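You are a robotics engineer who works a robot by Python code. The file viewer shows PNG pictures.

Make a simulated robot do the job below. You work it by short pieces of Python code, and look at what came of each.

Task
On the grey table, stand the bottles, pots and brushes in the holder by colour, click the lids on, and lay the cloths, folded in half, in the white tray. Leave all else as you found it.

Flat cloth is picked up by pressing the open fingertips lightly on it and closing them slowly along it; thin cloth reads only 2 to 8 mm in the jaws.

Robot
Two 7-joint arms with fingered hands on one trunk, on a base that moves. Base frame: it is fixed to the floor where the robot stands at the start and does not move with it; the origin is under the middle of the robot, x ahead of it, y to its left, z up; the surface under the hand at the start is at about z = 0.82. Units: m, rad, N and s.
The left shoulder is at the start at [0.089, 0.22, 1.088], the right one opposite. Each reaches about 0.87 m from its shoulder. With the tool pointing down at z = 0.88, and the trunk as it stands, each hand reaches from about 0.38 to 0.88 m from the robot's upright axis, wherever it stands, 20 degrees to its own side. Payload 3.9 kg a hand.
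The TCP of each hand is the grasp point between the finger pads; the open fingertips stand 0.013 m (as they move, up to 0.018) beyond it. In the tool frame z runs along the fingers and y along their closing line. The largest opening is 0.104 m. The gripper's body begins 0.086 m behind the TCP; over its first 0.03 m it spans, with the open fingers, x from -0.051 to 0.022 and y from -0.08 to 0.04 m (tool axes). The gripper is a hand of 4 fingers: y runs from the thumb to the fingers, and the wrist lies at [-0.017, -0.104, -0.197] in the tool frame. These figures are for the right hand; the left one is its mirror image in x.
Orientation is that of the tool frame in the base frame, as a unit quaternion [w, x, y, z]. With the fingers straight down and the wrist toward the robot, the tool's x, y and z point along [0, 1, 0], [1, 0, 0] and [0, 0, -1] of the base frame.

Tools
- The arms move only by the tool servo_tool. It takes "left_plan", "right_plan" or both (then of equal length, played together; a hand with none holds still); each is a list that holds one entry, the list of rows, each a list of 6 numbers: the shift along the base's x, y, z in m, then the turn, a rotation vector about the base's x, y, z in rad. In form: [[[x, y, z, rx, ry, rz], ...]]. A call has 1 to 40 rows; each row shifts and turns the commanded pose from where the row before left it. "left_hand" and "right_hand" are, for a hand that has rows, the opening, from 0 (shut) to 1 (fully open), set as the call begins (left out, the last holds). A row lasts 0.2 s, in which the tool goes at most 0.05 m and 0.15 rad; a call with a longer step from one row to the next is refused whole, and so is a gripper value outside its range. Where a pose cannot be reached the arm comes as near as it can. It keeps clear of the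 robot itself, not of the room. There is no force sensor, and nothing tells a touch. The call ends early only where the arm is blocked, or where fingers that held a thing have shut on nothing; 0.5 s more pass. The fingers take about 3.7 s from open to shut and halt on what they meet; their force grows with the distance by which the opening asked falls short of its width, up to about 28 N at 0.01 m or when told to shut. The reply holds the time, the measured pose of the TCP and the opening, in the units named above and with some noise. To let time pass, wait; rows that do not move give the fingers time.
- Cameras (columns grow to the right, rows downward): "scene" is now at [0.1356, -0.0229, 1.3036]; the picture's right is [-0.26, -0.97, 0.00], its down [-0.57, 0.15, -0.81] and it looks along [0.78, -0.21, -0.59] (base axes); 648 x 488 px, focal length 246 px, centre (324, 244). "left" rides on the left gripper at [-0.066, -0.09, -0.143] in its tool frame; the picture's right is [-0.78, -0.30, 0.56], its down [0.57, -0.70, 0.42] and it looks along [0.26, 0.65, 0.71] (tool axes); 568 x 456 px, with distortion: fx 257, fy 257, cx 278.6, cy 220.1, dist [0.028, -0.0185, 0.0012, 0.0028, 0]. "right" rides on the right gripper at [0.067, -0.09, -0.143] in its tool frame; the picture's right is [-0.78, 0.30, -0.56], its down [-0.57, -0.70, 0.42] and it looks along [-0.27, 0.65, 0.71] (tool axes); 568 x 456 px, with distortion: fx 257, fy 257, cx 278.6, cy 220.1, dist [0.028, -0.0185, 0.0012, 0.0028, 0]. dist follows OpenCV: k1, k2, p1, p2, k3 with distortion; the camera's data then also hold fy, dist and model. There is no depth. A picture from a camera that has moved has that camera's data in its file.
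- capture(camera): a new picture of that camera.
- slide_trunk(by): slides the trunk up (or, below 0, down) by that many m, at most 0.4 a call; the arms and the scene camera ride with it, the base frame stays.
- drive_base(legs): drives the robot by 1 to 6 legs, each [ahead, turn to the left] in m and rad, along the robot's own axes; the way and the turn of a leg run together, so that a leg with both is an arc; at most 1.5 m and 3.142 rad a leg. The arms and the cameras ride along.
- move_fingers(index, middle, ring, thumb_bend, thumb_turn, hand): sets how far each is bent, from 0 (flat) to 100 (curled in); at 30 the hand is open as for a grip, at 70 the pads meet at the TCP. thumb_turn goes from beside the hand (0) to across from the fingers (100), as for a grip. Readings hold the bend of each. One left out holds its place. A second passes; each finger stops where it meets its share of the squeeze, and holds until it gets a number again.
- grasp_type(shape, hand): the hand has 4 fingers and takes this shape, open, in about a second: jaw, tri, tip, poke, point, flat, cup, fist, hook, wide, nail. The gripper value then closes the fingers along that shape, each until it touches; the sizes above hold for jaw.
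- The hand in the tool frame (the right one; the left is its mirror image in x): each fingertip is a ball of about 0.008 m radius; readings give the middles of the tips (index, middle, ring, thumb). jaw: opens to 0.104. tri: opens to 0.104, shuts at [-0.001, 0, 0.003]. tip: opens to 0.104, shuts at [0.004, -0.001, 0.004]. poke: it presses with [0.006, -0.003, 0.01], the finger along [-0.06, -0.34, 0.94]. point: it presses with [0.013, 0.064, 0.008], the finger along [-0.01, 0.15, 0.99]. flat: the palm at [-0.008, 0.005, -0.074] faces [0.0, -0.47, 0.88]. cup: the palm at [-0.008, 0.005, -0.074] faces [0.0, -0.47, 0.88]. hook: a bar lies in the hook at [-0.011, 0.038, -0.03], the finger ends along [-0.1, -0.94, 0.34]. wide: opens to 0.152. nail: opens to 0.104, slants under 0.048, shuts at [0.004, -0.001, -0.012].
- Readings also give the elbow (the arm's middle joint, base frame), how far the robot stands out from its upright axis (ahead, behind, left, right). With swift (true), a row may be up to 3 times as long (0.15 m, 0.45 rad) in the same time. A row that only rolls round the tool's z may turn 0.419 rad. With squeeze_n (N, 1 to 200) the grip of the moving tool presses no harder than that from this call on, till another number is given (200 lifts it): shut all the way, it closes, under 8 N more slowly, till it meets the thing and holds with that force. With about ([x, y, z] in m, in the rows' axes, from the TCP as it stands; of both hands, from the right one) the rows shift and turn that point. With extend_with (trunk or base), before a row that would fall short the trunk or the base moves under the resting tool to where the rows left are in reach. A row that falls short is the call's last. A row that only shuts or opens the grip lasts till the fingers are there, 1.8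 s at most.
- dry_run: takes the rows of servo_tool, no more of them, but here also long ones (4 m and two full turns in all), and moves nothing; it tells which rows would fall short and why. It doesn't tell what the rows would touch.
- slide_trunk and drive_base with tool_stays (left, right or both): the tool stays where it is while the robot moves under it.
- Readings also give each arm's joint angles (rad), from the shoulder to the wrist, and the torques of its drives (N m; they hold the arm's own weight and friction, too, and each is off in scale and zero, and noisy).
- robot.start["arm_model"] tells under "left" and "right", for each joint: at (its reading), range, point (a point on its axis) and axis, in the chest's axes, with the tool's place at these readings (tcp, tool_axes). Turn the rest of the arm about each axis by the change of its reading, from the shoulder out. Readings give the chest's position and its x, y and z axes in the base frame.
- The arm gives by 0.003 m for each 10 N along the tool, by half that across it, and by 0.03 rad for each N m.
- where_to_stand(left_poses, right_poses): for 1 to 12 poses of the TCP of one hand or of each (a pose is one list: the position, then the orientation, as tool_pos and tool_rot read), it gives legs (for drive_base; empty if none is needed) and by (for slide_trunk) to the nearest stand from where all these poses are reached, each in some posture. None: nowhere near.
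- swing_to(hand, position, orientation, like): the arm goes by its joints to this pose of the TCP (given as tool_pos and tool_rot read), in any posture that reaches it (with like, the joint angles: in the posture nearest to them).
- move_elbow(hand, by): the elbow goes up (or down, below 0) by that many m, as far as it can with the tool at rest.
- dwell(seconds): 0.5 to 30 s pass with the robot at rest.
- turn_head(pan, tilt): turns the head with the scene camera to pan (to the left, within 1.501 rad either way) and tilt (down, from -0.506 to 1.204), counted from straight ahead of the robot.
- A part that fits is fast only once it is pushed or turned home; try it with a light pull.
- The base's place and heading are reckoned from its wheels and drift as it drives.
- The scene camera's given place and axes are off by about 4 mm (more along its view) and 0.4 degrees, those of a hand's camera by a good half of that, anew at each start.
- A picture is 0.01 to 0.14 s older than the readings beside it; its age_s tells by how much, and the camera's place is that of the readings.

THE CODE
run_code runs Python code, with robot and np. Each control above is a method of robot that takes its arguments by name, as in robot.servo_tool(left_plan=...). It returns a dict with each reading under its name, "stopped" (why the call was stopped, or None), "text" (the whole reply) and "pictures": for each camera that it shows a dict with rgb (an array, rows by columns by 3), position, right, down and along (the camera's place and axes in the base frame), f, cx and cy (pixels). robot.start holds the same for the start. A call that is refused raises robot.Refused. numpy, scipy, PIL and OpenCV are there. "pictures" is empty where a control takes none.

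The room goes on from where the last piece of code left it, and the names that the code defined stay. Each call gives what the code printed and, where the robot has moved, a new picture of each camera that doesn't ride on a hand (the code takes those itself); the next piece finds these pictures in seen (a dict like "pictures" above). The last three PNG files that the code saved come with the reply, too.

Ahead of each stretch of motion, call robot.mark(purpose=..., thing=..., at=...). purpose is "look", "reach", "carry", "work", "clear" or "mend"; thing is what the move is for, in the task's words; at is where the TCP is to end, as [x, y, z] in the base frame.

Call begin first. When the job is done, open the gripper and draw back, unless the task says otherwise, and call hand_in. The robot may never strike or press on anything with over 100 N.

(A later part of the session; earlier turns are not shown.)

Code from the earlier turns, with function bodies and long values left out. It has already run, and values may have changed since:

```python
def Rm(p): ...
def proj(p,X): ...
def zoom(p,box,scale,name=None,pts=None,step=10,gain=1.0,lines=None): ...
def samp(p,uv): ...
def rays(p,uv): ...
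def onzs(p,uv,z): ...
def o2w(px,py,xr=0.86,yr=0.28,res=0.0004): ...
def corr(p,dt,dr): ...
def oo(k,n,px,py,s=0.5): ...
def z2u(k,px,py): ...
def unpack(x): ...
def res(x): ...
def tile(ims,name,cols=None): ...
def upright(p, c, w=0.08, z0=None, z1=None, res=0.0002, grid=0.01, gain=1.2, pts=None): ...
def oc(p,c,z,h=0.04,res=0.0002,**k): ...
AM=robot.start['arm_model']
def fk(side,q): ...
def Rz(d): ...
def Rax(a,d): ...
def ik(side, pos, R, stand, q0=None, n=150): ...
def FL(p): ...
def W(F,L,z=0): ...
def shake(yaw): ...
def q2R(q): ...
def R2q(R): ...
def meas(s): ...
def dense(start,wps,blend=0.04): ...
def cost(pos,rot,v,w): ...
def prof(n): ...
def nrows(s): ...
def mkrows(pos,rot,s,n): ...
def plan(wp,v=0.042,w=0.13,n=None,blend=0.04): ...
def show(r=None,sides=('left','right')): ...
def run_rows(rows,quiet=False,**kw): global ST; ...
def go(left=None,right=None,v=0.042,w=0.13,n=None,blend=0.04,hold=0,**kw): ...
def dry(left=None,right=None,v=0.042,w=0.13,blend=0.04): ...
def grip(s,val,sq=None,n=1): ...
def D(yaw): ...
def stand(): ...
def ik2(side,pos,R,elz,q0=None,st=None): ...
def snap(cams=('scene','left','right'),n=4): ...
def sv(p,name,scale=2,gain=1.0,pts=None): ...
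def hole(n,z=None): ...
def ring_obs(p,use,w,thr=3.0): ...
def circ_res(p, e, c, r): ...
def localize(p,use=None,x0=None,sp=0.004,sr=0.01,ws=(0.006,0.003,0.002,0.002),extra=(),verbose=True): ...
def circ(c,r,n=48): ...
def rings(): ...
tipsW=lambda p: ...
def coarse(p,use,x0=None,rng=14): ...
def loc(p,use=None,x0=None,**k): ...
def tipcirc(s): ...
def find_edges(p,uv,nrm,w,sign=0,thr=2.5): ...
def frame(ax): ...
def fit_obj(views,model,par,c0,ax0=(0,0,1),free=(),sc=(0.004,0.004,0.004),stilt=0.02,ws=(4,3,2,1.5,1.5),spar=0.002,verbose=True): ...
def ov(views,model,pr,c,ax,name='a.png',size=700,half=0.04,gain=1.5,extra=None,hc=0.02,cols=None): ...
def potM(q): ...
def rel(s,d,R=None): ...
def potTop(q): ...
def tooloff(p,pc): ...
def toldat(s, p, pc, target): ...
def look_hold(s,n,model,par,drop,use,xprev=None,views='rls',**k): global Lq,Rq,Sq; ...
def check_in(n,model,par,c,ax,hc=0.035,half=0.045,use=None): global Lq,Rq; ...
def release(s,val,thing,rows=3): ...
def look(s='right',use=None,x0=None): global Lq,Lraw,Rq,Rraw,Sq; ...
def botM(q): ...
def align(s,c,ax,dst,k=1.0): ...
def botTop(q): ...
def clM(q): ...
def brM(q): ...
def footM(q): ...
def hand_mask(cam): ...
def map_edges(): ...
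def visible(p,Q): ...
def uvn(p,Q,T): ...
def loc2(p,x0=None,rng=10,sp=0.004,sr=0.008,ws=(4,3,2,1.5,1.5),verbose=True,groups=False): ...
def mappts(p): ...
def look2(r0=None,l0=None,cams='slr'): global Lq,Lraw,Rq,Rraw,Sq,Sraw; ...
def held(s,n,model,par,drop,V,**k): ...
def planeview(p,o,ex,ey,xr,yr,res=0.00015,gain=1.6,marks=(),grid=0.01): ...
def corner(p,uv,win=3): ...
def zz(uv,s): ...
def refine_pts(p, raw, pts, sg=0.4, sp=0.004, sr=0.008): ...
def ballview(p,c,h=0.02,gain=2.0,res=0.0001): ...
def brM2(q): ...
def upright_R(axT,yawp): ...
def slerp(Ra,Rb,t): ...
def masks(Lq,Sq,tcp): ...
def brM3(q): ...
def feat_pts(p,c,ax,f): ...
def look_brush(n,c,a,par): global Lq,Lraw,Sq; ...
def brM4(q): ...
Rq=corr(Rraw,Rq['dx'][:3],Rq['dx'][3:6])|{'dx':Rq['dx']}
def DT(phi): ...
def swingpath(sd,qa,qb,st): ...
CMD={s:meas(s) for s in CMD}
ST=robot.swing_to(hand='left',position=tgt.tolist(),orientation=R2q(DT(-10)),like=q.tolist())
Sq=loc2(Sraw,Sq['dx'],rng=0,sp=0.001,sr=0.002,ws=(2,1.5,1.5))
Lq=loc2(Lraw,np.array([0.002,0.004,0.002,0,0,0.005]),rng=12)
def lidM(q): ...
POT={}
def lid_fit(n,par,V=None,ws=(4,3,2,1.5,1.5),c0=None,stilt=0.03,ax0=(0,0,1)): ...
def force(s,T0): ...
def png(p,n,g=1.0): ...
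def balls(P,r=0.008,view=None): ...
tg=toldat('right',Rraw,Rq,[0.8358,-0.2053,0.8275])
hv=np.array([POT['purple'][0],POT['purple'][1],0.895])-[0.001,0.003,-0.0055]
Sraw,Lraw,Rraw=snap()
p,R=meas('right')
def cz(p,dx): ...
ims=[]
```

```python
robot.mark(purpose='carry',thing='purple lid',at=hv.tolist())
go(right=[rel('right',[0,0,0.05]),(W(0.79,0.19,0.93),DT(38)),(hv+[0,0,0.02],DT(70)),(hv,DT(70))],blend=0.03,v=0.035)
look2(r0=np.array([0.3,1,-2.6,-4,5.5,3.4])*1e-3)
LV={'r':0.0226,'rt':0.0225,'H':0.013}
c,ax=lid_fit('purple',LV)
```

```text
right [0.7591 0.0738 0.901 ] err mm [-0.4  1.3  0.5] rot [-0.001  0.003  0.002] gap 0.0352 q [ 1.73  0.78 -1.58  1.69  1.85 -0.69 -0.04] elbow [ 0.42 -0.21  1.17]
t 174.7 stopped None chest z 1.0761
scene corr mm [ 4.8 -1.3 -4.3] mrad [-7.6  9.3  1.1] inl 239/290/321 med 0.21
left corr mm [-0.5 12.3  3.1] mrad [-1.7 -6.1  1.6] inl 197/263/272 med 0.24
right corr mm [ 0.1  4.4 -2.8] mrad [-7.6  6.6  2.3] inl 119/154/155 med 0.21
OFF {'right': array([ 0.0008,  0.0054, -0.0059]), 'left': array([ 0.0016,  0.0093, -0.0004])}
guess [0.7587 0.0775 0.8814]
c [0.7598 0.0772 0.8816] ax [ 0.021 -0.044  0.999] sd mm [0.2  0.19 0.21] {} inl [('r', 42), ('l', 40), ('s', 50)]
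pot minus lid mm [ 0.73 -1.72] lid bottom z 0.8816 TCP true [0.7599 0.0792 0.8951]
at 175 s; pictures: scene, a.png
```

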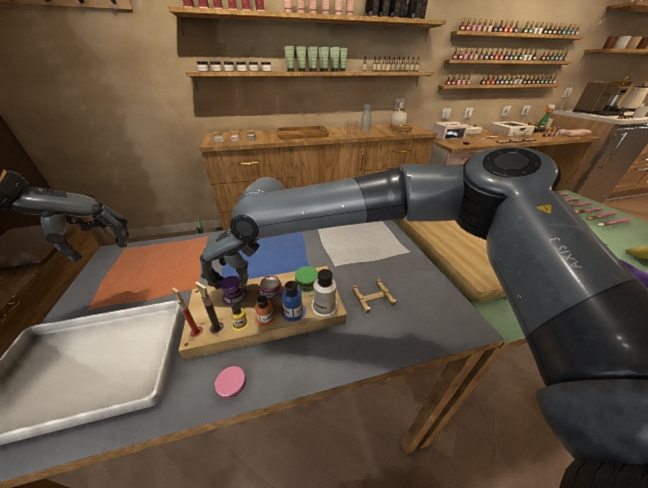

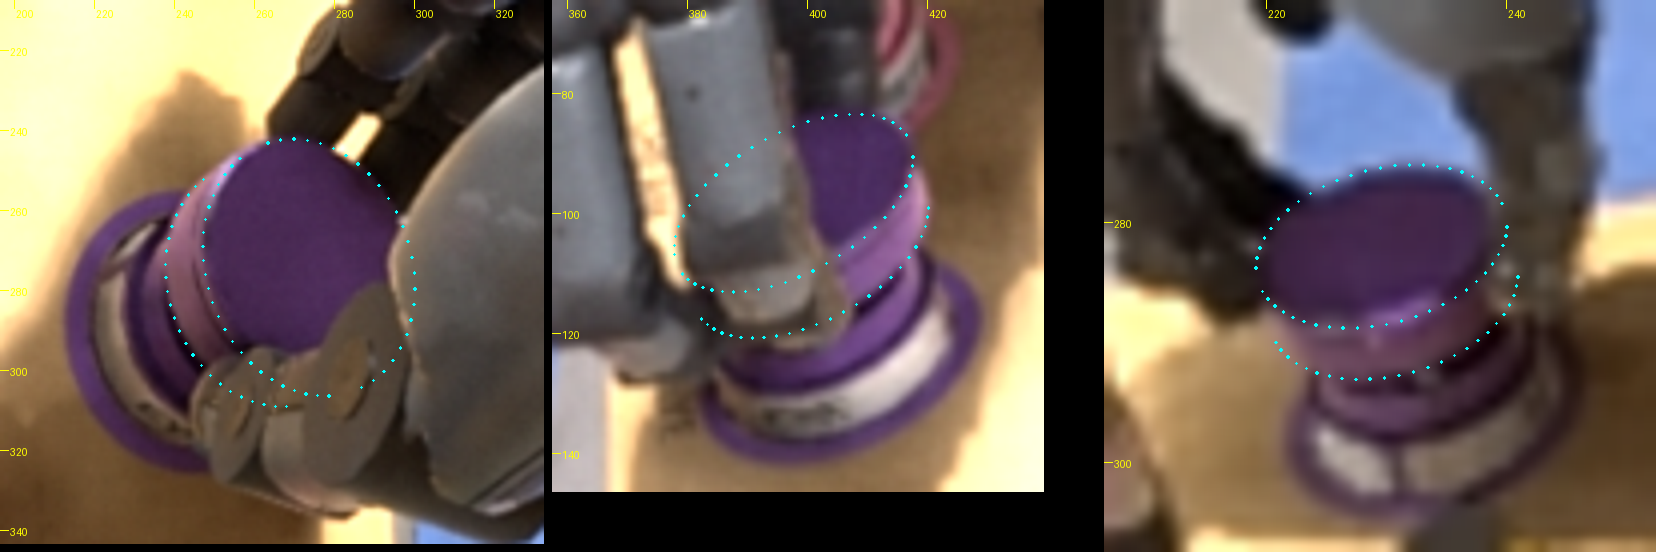

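```python
LFIX=np.array([0.7,11.5,3.3,0.6,-2.9,0.7])*1e-3; SFIX=np.array([4.8,-1.2,-4.2,-7.7,9.1,1.1])*1e-3
def fixq():
    global Lq,Sq
    Lq=cz(Lraw,LFIX); Lq['dx']=LFIX; Sq=cz(Sraw,SFIX); Sq['dx']=SFIX
fixq()
for V in ([Rq,Lq,Sq],[Rq],[Lq,Sq],[Rq,Lq]):
    c_,ax_,_=fit_obj(V,lidM,LV,c,(0,0,1),sc=(0.002,)*3,stilt=0.05)
c_,ax_,_=fit_obj([Rq,Lq,Sq],lidM,LV,c,(0,0,1),free=('r','rt','H'),sc=(0.002,)*3,stilt=0.05)
print(meas('right')[1][:,2])
```

```text
c [0.76   0.0774 0.8814] ax [ 0.03  -0.059  0.998] sd mm [0.2  0.19 0.22] {} inl [('r', 44), ('l', 37), ('s', 54)]
c [0.7606 0.0779 0.8805] ax [ 0.013 -0.066  0.998] sd mm [0.54 0.26 0.75] {} inl [('r', 43)]
c [0.76   0.0775 0.8817] ax [ 0.043 -0.035  0.998] sd mm [0.28 0.42 0.34] {} inl [('l', 36), ('s', 51)]
c [0.7601 0.0772 0.8816] ax [ 0.011 -0.053  0.999] sd mm [0.2  0.21 0.22] {} inl [('r', 44), ('l', 36)]
c [0.7587 0.0775 0.8837] ax [-0.019 -0.062  0.998] sd mm [0.21 0.18 0.54] {'r': np.float64(22.0), 'rt': np.float64(21.71), 'H': np.float64(12.41)} inl [('r', 43), ('l', 47), ('s', 51)]
[-0.00255533 -0.00121168 -0.999996  ]
at 175 s; pictures: none, as the robot has not moved
```

```python
c=np.array([0.7600,0.0774,0.8815]); ax=np.array([0.012,-0.053,1]); ax/=np.linalg.norm(ax)
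tgt=align('right',c,ax,[POT['purple'][0],POT['purple'][1],0.8725])
robot.mark(purpose='carry',thing='purple lid',at=tgt[0].tolist())
go(right=[tgt],v=0.005,w=0.03)
look2(cams='r'); fixq()
c,ax=lid_fit('purple',LV,stilt=0.05)
for V in ([Rq],[Lq,Sq],[Rq,Lq]):
    fit_obj(V,lidM,LV,c,(0,0,1),sc=(0.002,)*3,stilt=0.05)
```

```text
right [0.759  0.0717 0.8916] err mm [-0.9  0.4  0.1] rot [-0.     0.005 -0.003] gap 0.0352 q [ 1.75  0.77 -1.62  1.7   1.79 -0.69  0.01] elbow [ 0.42 -0.21  1.18]
t 175.8 stopped None chest z 1.0761
right corr mm [ 0.2  4.4 -2.8] mrad [-7.   6.6  1.8] inl 131/158/158 med 0.20
OFF {'right': array([ 0.0009,  0.0053, -0.0059]), 'left': array([ 0.0016,  0.0093, -0.0004])}
guess [0.7589 0.0746 0.8721]
c [0.7591 0.0746 0.8727] ax [ 0.033 -0.037  0.999] sd mm [0.19 0.19 0.2 ] {} inl [('r', 40), ('l', 49), ('s', 44)]
pot minus lid mm [1.48 0.9 ] lid bottom z 0.8727 TCP true [0.7599 0.077  0.8857]
c [0.7603 0.0748 0.8716] ax [-0.023  0.049  0.999] sd mm [0.58 0.23 0.76] {} inl [('r', 47)]
c [0.759  0.0751 0.8729] ax [ 0.03  -0.031  0.999] sd mm [0.26 0.44 0.35] {} inl [('l', 50), ('s', 42)]
c [0.7591 0.0746 0.8727] ax [ 0.033 -0.039  0.999] sd mm [0.2  0.18 0.21] {} inl [('r', 42), ('l', 50)]
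at 176 s; pictures: scene, a.png
```

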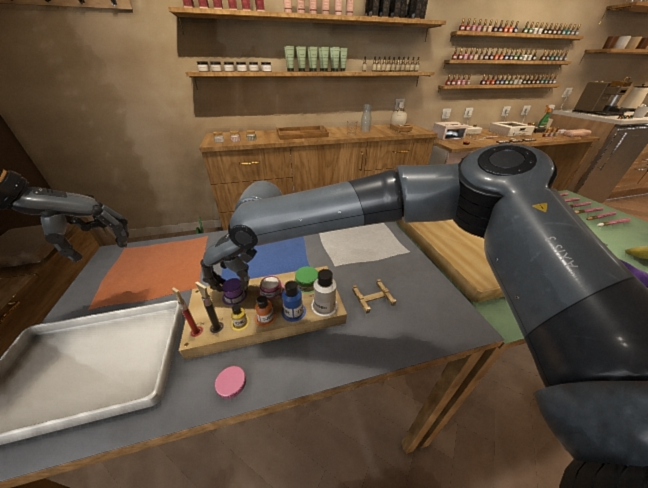

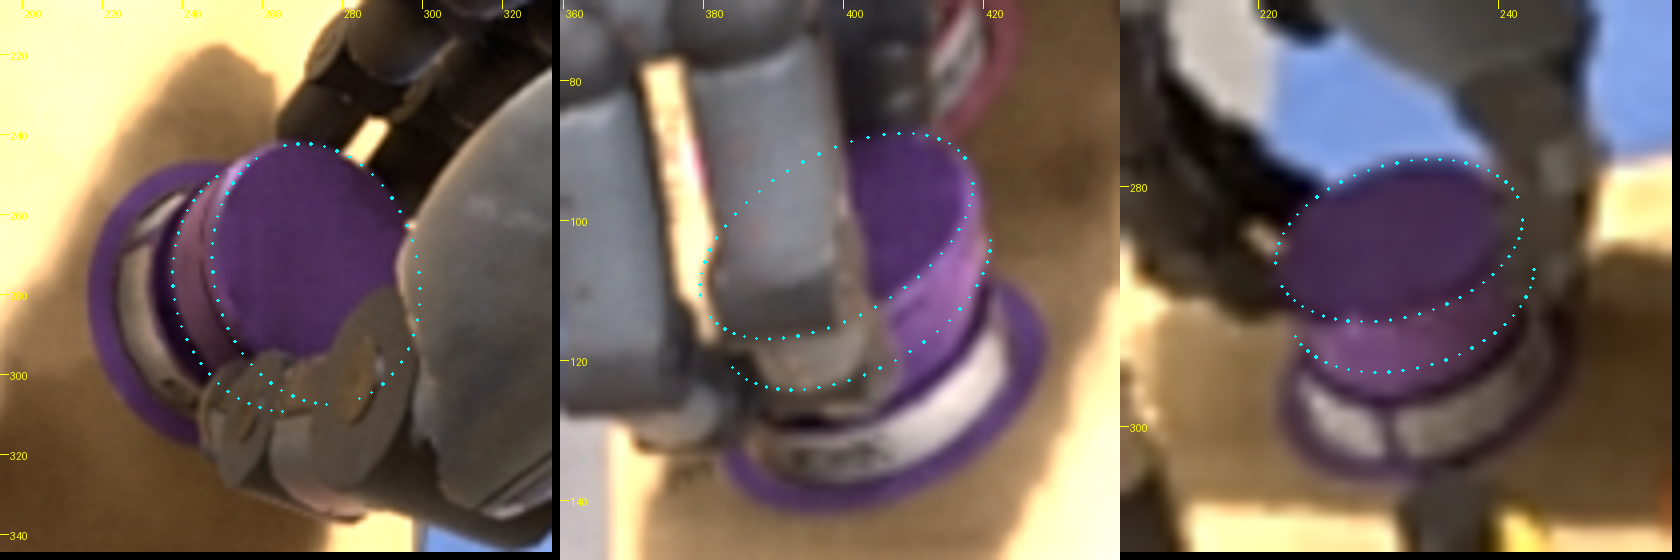

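```python
T0=np.array(ST['right_joint torques'])
robot.mark(purpose='work',thing='purple lid',at=(CMD['right'][0]+[0.001,0.0007,-0.011]).tolist())
go(right=[rel('right',[0.0012,0.0007,-0.002]),rel('right',[0.0012,0.0007,-0.0115])],v=0.003,blend=0.001,right_hand=0.0,squeeze_n=200)
print(force('right',T0),np.array(ST['right_fingertips']).round(4))
look2(cams='r'); fixq()
c,ax=lid_fit('purple',LV,stilt=0.03)
```

```text
right [0.7609 0.073  0.8831] err mm [-0.2  1.   3.1] rot [ 0.002  0.    -0.001] gap 0.0301 q [ 1.74  0.76 -1.63  1.7   1.77 -0.67  0.01] elbow [ 0.43 -0.2   1.17]
t 177.3 stopped None chest z 1.0762
[-0.1 -0.8 -5.4] [[ 0.0082  0.0218  0.004 ]
 [-0.0114  0.0223  0.0023]
 [-0.0294 -0.0039 -0.0644]
 [-0.0017 -0.0285  0.0029]]
right corr mm [ 0.3  4.8 -2.6] mrad [-8.1  7.9  1.7] inl 120/153/153 med 0.20
OFF {'right': array([ 0.0008,  0.0055, -0.0059]), 'left': array([ 0.0016,  0.0093, -0.0004])}
guess [0.7616 0.0764 0.8636]
c [0.7615 0.0759 0.864 ] ax [-0.007 -0.005  1.   ] sd mm [0.21 0.2  0.21] {} inl [('r', 37), ('l', 41), ('s', 55)]
pot minus lid mm [-1.01 -0.4 ] lid bottom z 0.864 TCP true [0.7617 0.0785 0.8772]
at 177 s; pictures: scene, a.png
```

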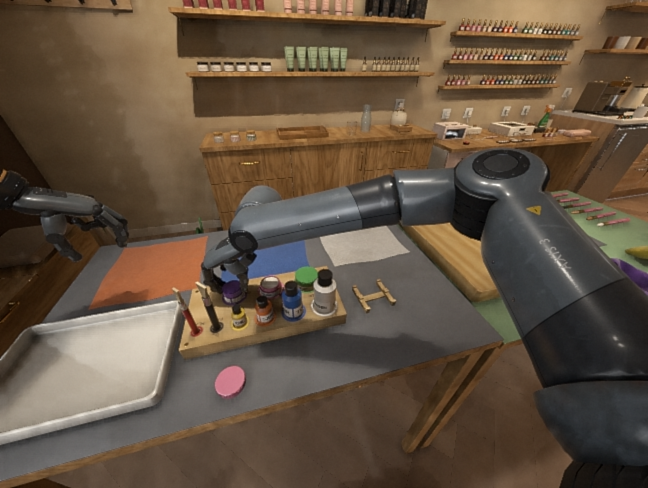

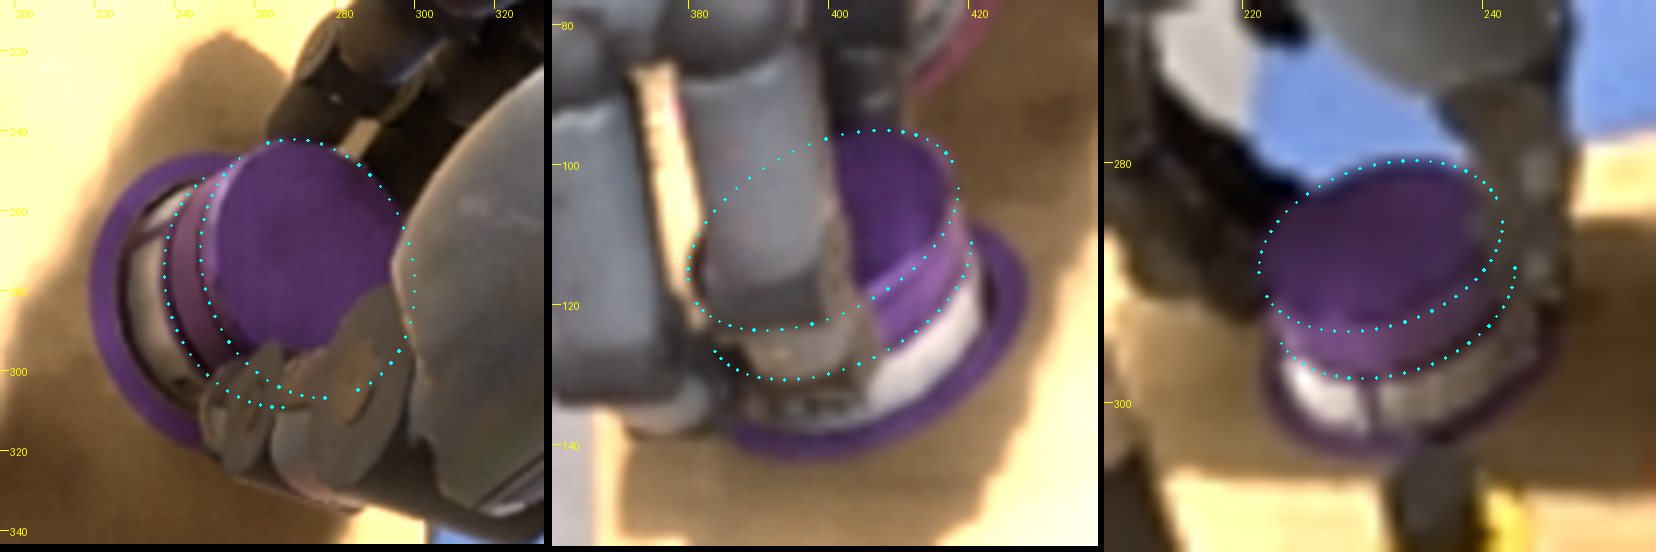

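```python
Bq=[Rq,Lq,Sq]
robot.mark(purpose='work',thing='purple lid',at=(CMD['right'][0]+[0,0,-0.019]).tolist())
go(right=[rel('right',[-0.0004,0,-0.019])],v=0.004)
print(force('right',T0),np.array(ST['right_fingertips']).round(4))
look2(cams='r'); fixq()
c,ax,_=fit_obj([Rq,Lq,Sq],lidM,LV,[*POT['purple'][:2],0.863],sc=(0.002,)*3,stilt=0.03,ws=(2,1.5,1.5))
def crops(Vs,c,half=0.04,size=480,gain=1.7,name='a.png',cols=3):
    ims=[]
    for p in Vs:
        u=proj(p,c)[0]; k=int(half/((c-p['position'])@Rm(p)[2])*p['f']*1.1)+2
        ims.append(zoom(p,(int(u[0])-k,int(u[1])-k,int(u[0])+k,int(u[1])+k),max(1,size//(2*k)),gain=gain,step=20))
    tile(ims,name,cols)
crops(Bq+[Rq,Lq,Sq],np.array([*POT['purple'][:2],0.864]))
```

```text
right [0.761  0.0739 0.8771] err mm [ 0.3  1.9 16.1] rot [ 0.006 -0.014 -0.005] gap 0.0314 q [ 1.72  0.75 -1.64  1.7   1.74 -0.64  0.04] elbow [ 0.43 -0.21  1.17]
t 178.9 stopped None chest z 1.0759
[ -0.8   1.1 -23. ] [[ 0.0087  0.0213  0.0032]
 [-0.011   0.0207  0.0019]
 [-0.0294 -0.0039 -0.0644]
 [-0.0019 -0.0296  0.0026]]
right corr mm [ 0.   4.4 -3.1] mrad [-6.6  6.1  1.2] inl 117/151/151 med 0.19
OFF {'right': array([ 0.0008,  0.0053, -0.0061]), 'left': array([ 0.0016,  0.0093, -0.0004])}
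c [0.7612 0.0759 0.8623] ax [ 0.011 -0.018  1.   ] sd mm [0.2  0.19 0.22] {} inl [('r', 43), ('l', 39), ('s', 50)]
at 179 s; pictures: scene, a.png
```

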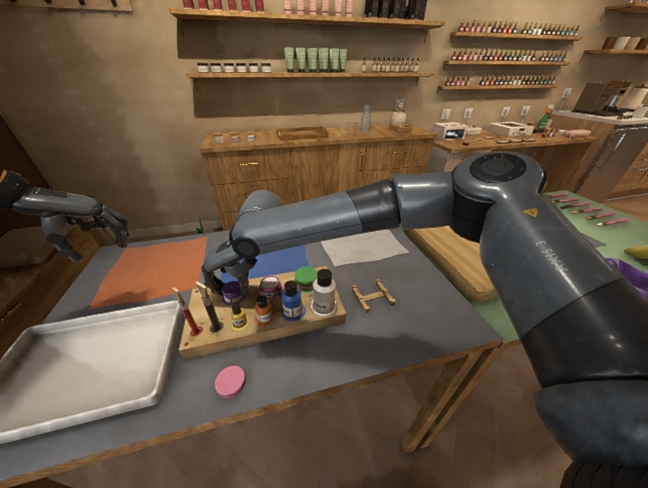

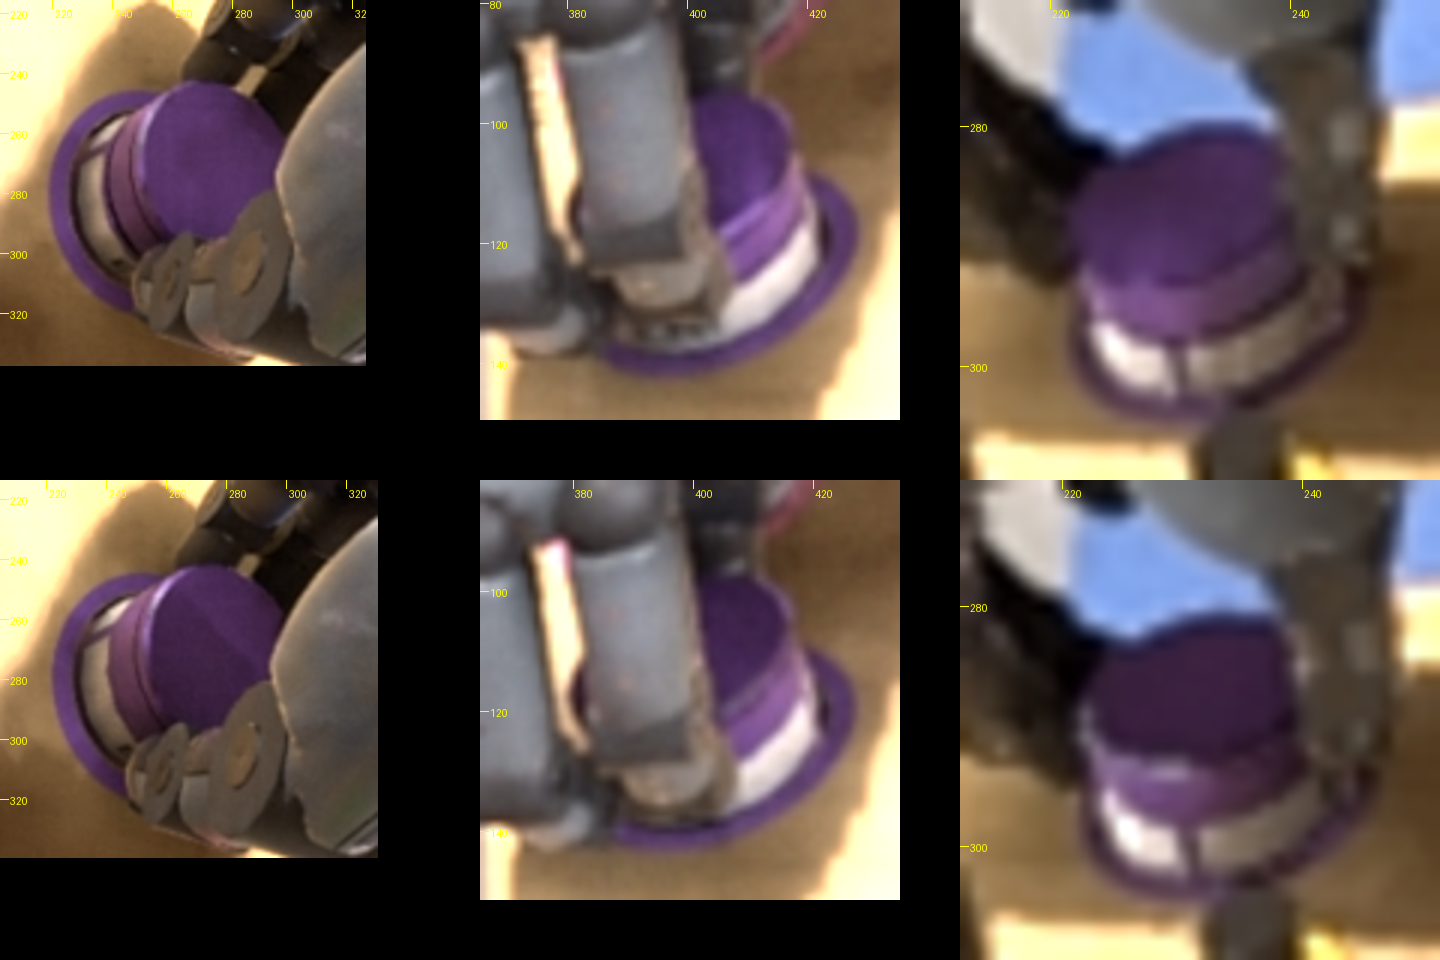

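```python
robot.mark(purpose='work',thing='purple lid',at=(CMD['right'][0]+[0,0,0.0215]).tolist())
go(right=[rel('right',[0,0,0.0155])],v=0.008)
go(right=[rel('right',[0,0,0.006])],v=0.002,right_hand=0.0,squeeze_n=7)
print(force('right',T0),np.array(ST['right_fingertips']).round(4))
Bq=[Rq,Lq,Sq]
look2(cams='r'); fixq()
c,ax,_=fit_obj([Rq,Lq,Sq],lidM,LV,[*POT['purple'][:2],0.867],sc=(0.002,)*3,stilt=0.03,ws=(3,2,1.5,1.5))
crops(Bq+[Rq,Lq,Sq],np.array([*POT['purple'][:2],0.864]))
```

```text
right [0.7606 0.0739 0.8789] err mm [-0.1  1.9  2.4] rot [ 0.005 -0.003 -0.001] gap 0.0307 q [ 1.74  0.76 -1.64  1.7   1.76 -0.65  0.02] elbow [ 0.43 -0.2   1.17]
t 180.1 stopped None chest z 1.0762
right [0.7601 0.0728 0.8828] err mm [-0.6  0.8  0.3] rot [ 0.003  0.002 -0.001] gap 0.0326 q [ 1.74  0.76 -1.64  1.7   1.78 -0.67  0.01] elbow [ 0.42 -0.2   1.17]
t 181.3 stopped None chest z 1.0763
[ 0.  -1.   1.5] [[ 0.0091  0.023   0.0034]
 [-0.0103  0.0231  0.0051]
 [-0.0294 -0.0039 -0.0644]
 [-0.0024 -0.0313  0.0032]]
right corr mm [ 0.1  4.4 -3. ] mrad [-6.5  6.8  1.8] inl 123/153/153 med 0.18
OFF {'right': array([ 0.0007,  0.0054, -0.0062]), 'left': array([ 0.0016,  0.0093, -0.0004])}
c [0.7602 0.0754 0.8654] ax [0.031 0.011 0.999] sd mm [0.2  0.2  0.22] {} inl [('r', 39), ('l', 44), ('s', 49)]
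at 181 s; pictures: scene, a.png
```

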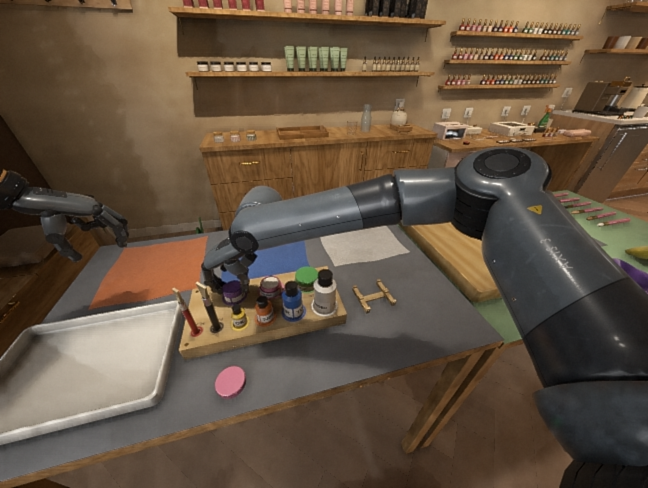

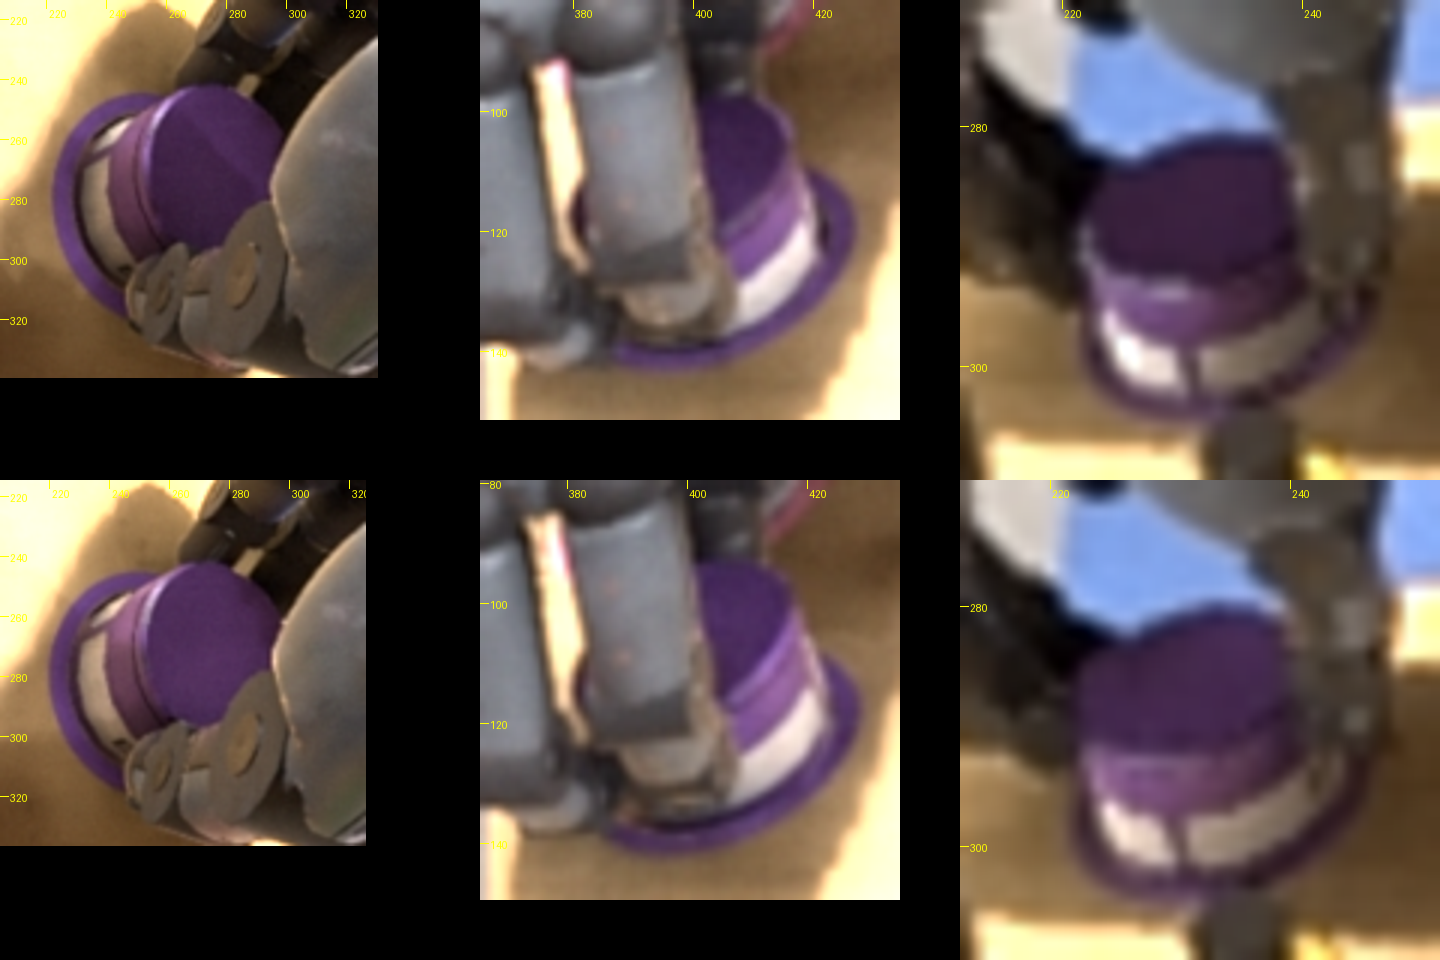

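```python
robot.mark(purpose='carry',thing='purple pot',at=(CMD['right'][0]+[0,0,-0.004]).tolist())
go(right=[rel('right',[0,0,-0.004])],v=0.01)
release('right',0.55,'purple lid')
LK={'r':0.0267,'rt':0.0266,'H':0.013}
ck,_,_=fit_obj([Sq],lidM,LK,[0.583,0.150,0.8136],sc=(0.006,0.006,0.0002),stilt=0.002); print(FL(ck))
for ph in (70,85,100):
    dry(right=[rel('right',[0,0,0.04]),(W(0.66,0.275,1.0),DT(75)),(W(0.52,0.275,1.0),DT(ph)),(W(0.495,0.32,0.92),DT(ph)),(ck*[1,1,0]+[0,0,0.867],DT(ph)),(ck*[1,1,0]+[0,0,0.83],DT(ph))])
```

```text
right [0.76   0.0732 0.88  ] err mm [-0.7  1.2  1.5] rot [ 0.003  0.002 -0.001] gap 0.0326 q [ 1.74  0.76 -1.64  1.7   1.76 -0.66  0.02] elbow [ 0.43 -0.2   1.17]
t 182.1 stopped None chest z 1.0764
c [0.5858 0.1464 0.8136] ax [0. 0. 1.] sd mm [0.28 0.29 0.2 ] {} inl [('s', 67)]
[0.50418351 0.33233493]
13 rows: every row is in reach
right fingertips at the last pose, as now bent (base frame): [[0.601, 0.182, 0.826], [0.616, 0.168, 0.826], [0.604, 0.122, 0.885], [0.561, 0.117, 0.827]]
13 rows: every row is in reach
right fingertips at the last pose, as now bent (base frame): [[0.591, 0.185, 0.826], [0.61, 0.175, 0.826], [0.609, 0.128, 0.885], [0.569, 0.112, 0.827]]
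13 rows: every row is in reach
right fingertips at the last pose, as now bent (base frame): [[0.581, 0.185, 0.827], [0.602, 0.18, 0.827], [0.613, 0.135, 0.886], [0.579, 0.109, 0.828]]
at 184 s; pictures: scene
```

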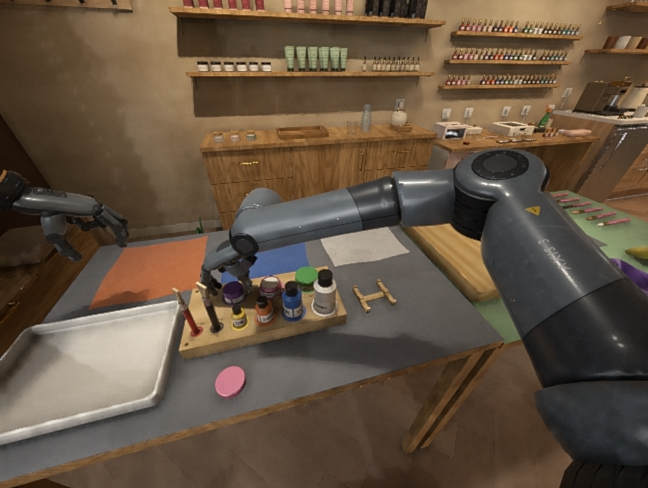

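```python
q=np.array(ST['right_joint angles'])
print(np.round(AM['right']['range'],2))
for ph in (70,85):
    qq=q.copy()
    for P in (W(0.66,0.275,1.0),W(0.52,0.275,1.0),W(0.495,0.32,0.92),W(0.504,0.332,0.83)):
        for ez in (1.17,1.1):
            q2,e,m,el=ik2('right',P,DT(ph),ez,q0=qq); print(ph,FL(P).round(2),P[2],ez,q2.round(2),round(e,4),round(m,2),FL(el).round(2),el[2].round(2))
        qq=q2
```

```text
[[-1.15  2.97]
 [-0.4   2.57]
 [-2.57  2.57]
 [ 0.03  2.51]
 [-2.86  2.86]
 [-2.01  2.01]
 [-3.    3.  ]]
70 [0.66 0.28] 1.0 1.17 [ 1.64  1.   -1.24  1.87  1.84 -0.98  0.  ] 0.0 0.65 [ 0.44 -0.12] 1.17
70 [0.66 0.28] 1.0 1.1 [ 1.37  0.88 -0.92  1.86  1.63 -1.2   0.04] 0.0 0.65 [ 0.45 -0.11] 1.1
70 [0.52 0.28] 1.0 1.17 [ 1.57  1.2  -1.11  2.39  1.69 -0.97  0.39] 0.0 0.13 [ 0.4  -0.17] 1.17
70 [0.52 0.28] 1.0 1.1 [ 1.28  1.06 -0.83  2.38  1.57 -1.19  0.4 ] 0.0 0.14 [ 0.42 -0.16] 1.1
70 [0.5  0.32] 0.92 1.17 [ 1.65  1.05 -1.46  2.44  1.29 -0.78  0.68] 0.0 0.08 [ 0.43 -0.13] 1.17
70 [0.5  0.32] 0.92 1.1 [ 1.36  0.97 -1.2   2.43  1.24 -1.    0.61] 0.0 0.09 [ 0.44 -0.13] 1.1
70 [0.5  0.33] 0.83 1.17 [ 1.73  0.9  -1.85  2.32  0.88 -0.54  0.95] 0.0 0.19 [ 0.45 -0.09] 1.17
70 [0.5  0.33] 0.83 1.1 [ 1.43  0.91 -1.57  2.33  0.94 -0.76  0.75] 0.0 0.18 [ 0.45 -0.11] 1.1
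85 [0.66 0.28] 1.0 1.17 [ 1.65  0.94 -1.23  1.73  2.06 -1.06 -0.38] 0.0 0.78 [ 0.45 -0.1 ] 1.17
85 [0.66 0.28] 1.0 1.1 [ 1.38  0.83 -0.9   1.74  1.81 -1.27 -0.3 ] 0.0 0.74 [ 0.46 -0.1 ] 1.1
85 [0.52 0.28] 1.0 1.17 [ 1.57  1.17 -1.1   2.29  1.93 -0.97 -0.01] 0.0 0.22 [ 0.41 -0.16] 1.17
85 [0.52 0.28] 1.0 1.1 [ 1.28  1.03 -0.81  2.29  1.77 -1.19  0.05] 0.0 0.23 [ 0.43 -0.15] 1.1
85 [0.5  0.32] 0.92 1.17 [ 1.65  1.04 -1.42  2.36  1.6  -0.74  0.22] 0.0 0.15 [ 0.43 -0.13] 1.17
85 [0.5  0.32] 0.92 1.1 [ 1.36  0.97 -1.15  2.35  1.5  -0.96  0.21] 0.0 0.16 [ 0.44 -0.13] 1.1
85 [0.5  0.33] 0.83 1.17 [ 1.72  0.89 -1.79  2.27  1.3  -0.47  0.38] 0.0 0.24 [ 0.45 -0.09] 1.17
85 [0.5  0.33] 0.83 1.1 [ 1.42  0.9  -1.51  2.27  1.27 -0.7   0.28] 0.0 0.24 [ 0.45 -0.11] 1.1
at 184 s; pictures: none, as the robot has not moved
```

```python
hv=np.array([ck[0],ck[1],0.867])-[0,0.003,0]
robot.mark(purpose='reach',thing='pink lid',at=[ck[0],ck[1],0.832])
go(right=[rel('right',[0,0,0.04]),(W(0.67,0.27,1.0),DT(76)),(W(0.525,0.27,1.0),DT(88)),(W(0.50,0.32,0.92),DT(88)),(hv,DT(88))],right_hand=0.68,blend=0.035)
look2(cams='r'); fixq()
png(Rraw,'r.png')
c,ax,pr=fit_obj([Rq],lidM,LK,ck,sc=(0.006,0.006,0.0002),stilt=0.002,ws=(6,4,3,2,1.5))
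c2,ax2,pr2=fit_obj([Sq],lidM,LK,c,sc=(0.006,0.006,0.0002),stilt=0.002)
c3,ax3,pr3=fit_obj([Rq,Sq],lidM,LK,c,free=('r','rt','H'),sc=(0.006,0.006,0.002),stilt=0.002)
ov([Rq,Sq],lidM,LK,c,ax,hc=0,half=0.05,size=500)
```

```text
right [0.5848 0.1439 0.8668] err mm [-1.   0.5 -0.2] rot [-0.002  0.002 -0.001] gap 0.073 q [ 1.75  0.94 -1.67  2.28  1.56 -0.54  0.17] elbow [ 0.39 -0.24  1.18]
t 186.5 stopped None chest z 1.076
right corr mm [-1.5  2.7 -3.1] mrad [-7.5  3.5  6.9] inl 68/77/77 med 0.23
OFF {'right': array([-0.0014,  0.0046, -0.0061]), 'left': array([ 0.0016,  0.0093, -0.0004])}
c [0.5851 0.1457 0.8135] ax [-0.  0.  1.] sd mm [0.15 0.16 0.2 ] {} inl [('r', 47)]
c [0.5858 0.1464 0.8135] ax [0. 0. 1.] sd mm [0.29 0.3  0.2 ] {} inl [('s', 62)]
c [0.5854 0.1459 0.8132] ax [0. 0. 1.] sd mm [0.59 0.31 1.19] {'r': np.float64(26.59), 'rt': np.float64(25.8), 'H': np.float64(14.05)} inl [('r', 50), ('s', 52)]
at 186 s; pictures: scene, r.png, a.png
```

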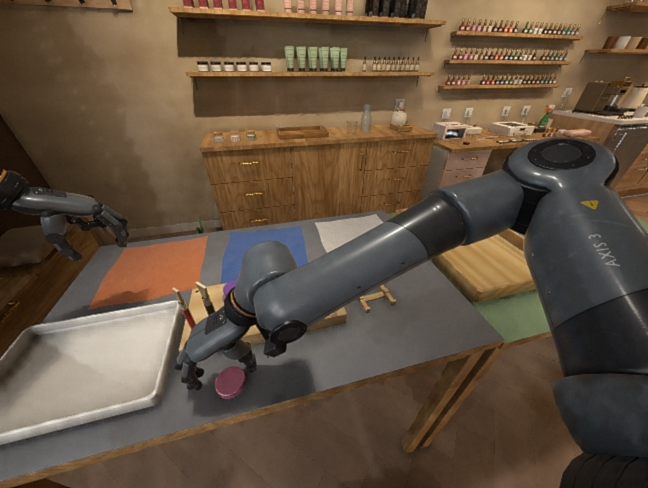

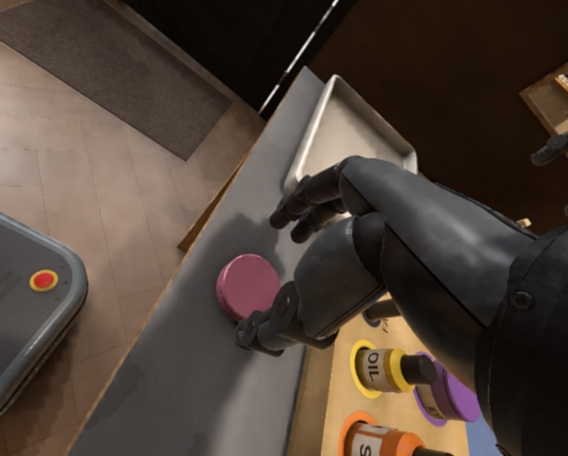

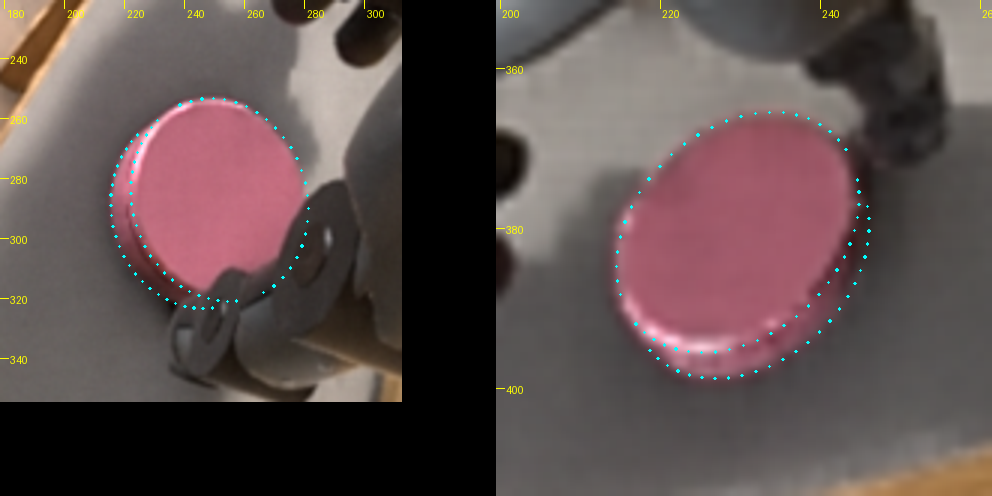

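```python
tg=toldat('right',Rraw,Rq,[0.5852,0.1458,0.8277]); print(tg)
robot.mark(purpose='reach',thing='pink lid',at=tg.tolist())
go(right=[(tg+[0,0,0.012],None),(tg,None)],v=0.02,right_hand=0.64)
grip('right',0.0,12)
print(np.array(ST['right_fingertips']).round(4),tipcirc('right'))
look2(cams='r'); fixq()
c,ax,_=fit_obj([Rq,Sq],lidM,LK,[0.5852,0.1458,0.8136],sc=(0.003,0.003,0.001),stilt=0.03)
ov([Rq,Sq],lidM,LK,c,ax,hc=0,half=0.05,size=500)
hv=np.array([POT['pink'][0],POT['pink'][1],0.893])-[0.0008,0.004,-0.0058]
pth=[rel('right',[0,0,0.05]),(W(0.52,0.28,0.995),DT(85)),(W(0.68,0.255,0.995),DT(72)),(hv+[0,0,0.025],DT(70)),(hv,DT(70))]
dry(right=pth)
```

```text
[0.58713813 0.14098407 0.83387298]
right [0.5866 0.1417 0.834 ] err mm [-0.5  0.7  0.1] rot [-0.002  0.002 -0.001] gap 0.0605 q [ 1.69  0.91 -1.73  2.26  1.43 -0.5   0.21] elbow [ 0.4  -0.24  1.16]
t 187.7 stopped None chest z 1.076
right [0.5865 0.1418 0.8343] err mm [-0.6  0.8  0.4] rot [-0.002  0.002 -0.001] gap 0.0419 q [ 1.69  0.91 -1.73  2.26  1.43 -0.5   0.21] elbow [ 0.4  -0.24  1.16]
t 189.9 stopped None chest z 1.076
[[ 0.0086  0.0267  0.0041]
 [-0.0116  0.024   0.0042]
 [-0.0302 -0.0064 -0.0589]
 [-0.0004 -0.0349  0.0029]] [ 0.00240325 -0.0038521   0.03117419]
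right corr mm [-1.8  2.  -2.9] mrad [-5.2  4.5  8.4] inl 48/64/64 med 0.16
OFF {'right': array([-0.002 ,  0.0044, -0.0058]), 'left': array([ 0.0016,  0.0093, -0.0004])}
c [0.5836 0.1441 0.8126] ax [0.015 0.023 1.   ] sd mm [0.34 0.3  0.58] {} inl [('r', 50), ('s', 40)]
12 rows: every row is in reach
right fingertips at the last pose, as now bent (base frame): [[0.741, 0.018, 0.896], [0.755, 0.003, 0.896], [0.75, -0.034, 0.959], [0.709, -0.036, 0.897]]
at 190 s; pictures: scene, a.png
```

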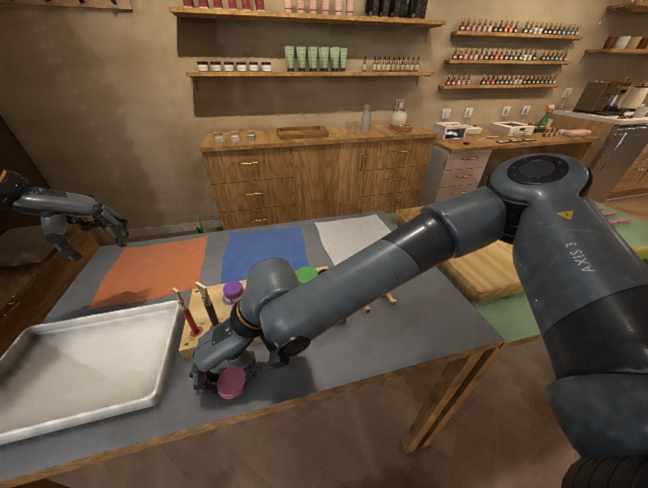

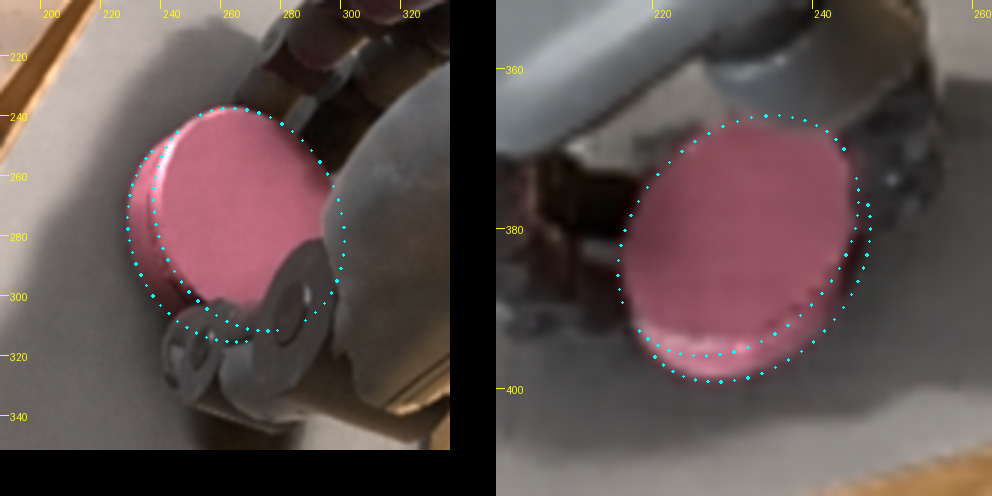

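```python
robot.mark(purpose='carry',thing='pink lid',at=hv.tolist())
go(right=pth,blend=0.03,v=0.036)
look2(r0=np.array([0.2,3,-2.8,-6,6.5,2.5])*1e-3,cams='r'); fixq()
LK={'r':0.0267,'rt':0.0263,'H':0.0133}
c,ax=lid_fit('pink',LK,stilt=0.04)
for V in ([Rq],[Lq,Sq],[Rq,Lq]):
    fit_obj(V,lidM,LK,c,(0,0,1),sc=(0.002,)*3,stilt=0.05)
```

```text
right [ 0.731  -0.0083  0.8997] err mm [-1.1  1.2  0.9] rot [0.005 0.002 0.004] gap 0.0416 q [ 1.66  1.01 -1.55  1.8   1.92 -0.73 -0.21] elbow [ 0.37 -0.26  1.17]
t 193.2 stopped None chest z 1.0767
right corr mm [ 0.4  3.2 -2.6] mrad [-5.7  6.1  2.9] inl 172/205/205 med 0.19
OFF {'right': array([ 0.001 ,  0.0046, -0.0056]), 'left': array([ 0.0016,  0.0093, -0.0004])}
guess [ 0.7293 -0.0059  0.8804]
c [ 0.7292 -0.0056  0.8793] ax [ 0.076 -0.023  0.997] sd mm [0.19 0.18 0.19] {} inl [('r', 46), ('l', 47), ('s', 60)]
pot minus lid mm [3.7  0.03] lid bottom z 0.8793 TCP true [ 0.732  -0.0037  0.8941]
c [ 0.73   -0.0054  0.8785] ax [0.016 0.054 0.998] sd mm [0.56 0.28 0.8 ] {} inl [('r', 43)]
c [ 0.729  -0.0047  0.88  ] ax [ 0.054 -0.019  0.998] sd mm [0.28 0.44 0.31] {} inl [('l', 39), ('s', 59)]
c [ 0.7289 -0.0056  0.8796] ax [0.023 0.01  1.   ] sd mm [0.2  0.19 0.2 ] {} inl [('r', 43), ('l', 41)]
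at 193 s; pictures: scene, a.png
```

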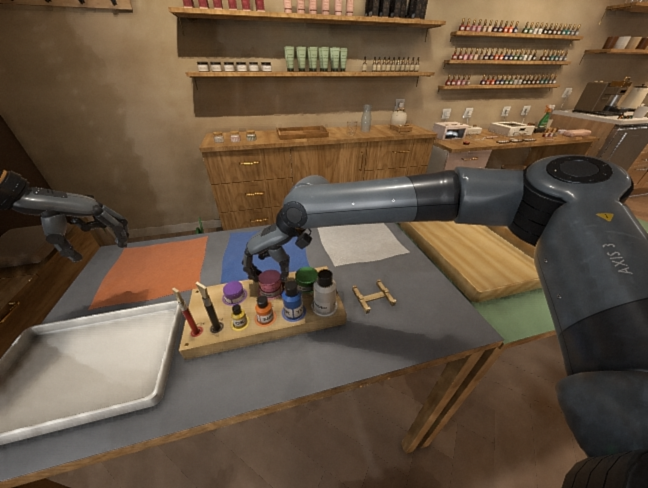

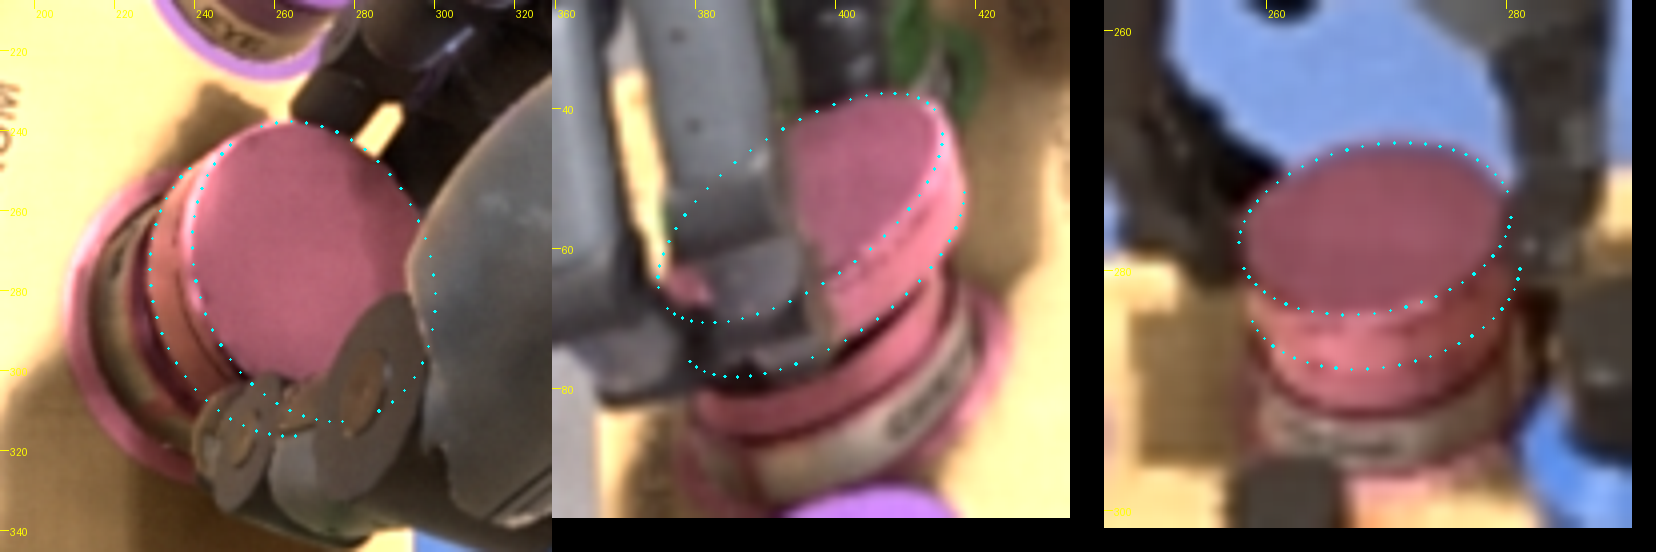

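```python
T0=np.array(ST['right_joint torques'])
c=np.array([0.7292,-0.0055,0.8795]); ax=np.array([0.025,0,1]); ax/=np.linalg.norm(ax)
t1=align('right',c,ax,[POT['pink'][0]-0.0003,POT['pink'][1],0.874]); t2=(t1[0]+[0,0,-0.013],t1[1])
robot.mark(purpose='carry',thing='pink lid',at=t2[0].tolist())
go(right=[t1,t2],v=0.0035,w=0.03,blend=0.001,right_hand=0.0,squeeze_n=200)
print(force('right',T0),np.array(ST['right_fingertips']).round(4))
look2(cams='r'); fixq()
c,ax=lid_fit('pink',LK,stilt=0.03)
```

```text
right [ 0.7348 -0.0088  0.884 ] err mm [-0.3  0.7  3.6] rot [-0.003 -0.002  0.004] gap 0.0368 q [ 1.66  1.   -1.6   1.82  1.89 -0.66 -0.2 ] elbow [ 0.37 -0.26  1.17]
t 195.0 stopped None chest z 1.0763
[ 2.1  1.8 -5.6] [[ 0.0088  0.0251  0.0036]
 [-0.011   0.0241  0.0029]
 [-0.0298 -0.0036 -0.0638]
 [-0.0003 -0.0347  0.0025]]
right corr mm [ 0.4  3.3 -2.6] mrad [-6.3  6.7  2.9] inl 155/182/182 med 0.13
OFF {'right': array([ 0.0011,  0.0046, -0.0056]), 'left': array([ 0.0016,  0.0093, -0.0004])}
guess [ 0.7341 -0.0067  0.8646]
c [ 0.733  -0.0058  0.864 ] ax [0.036 0.022 0.999] sd mm [0.19 0.19 0.2 ] {} inl [('r', 41), ('l', 49), ('s', 48)]
pot minus lid mm [-0.19  0.31] lid bottom z 0.864 TCP true [ 0.7359 -0.0042  0.8784]
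at 195 s; pictures: scene, a.png
```

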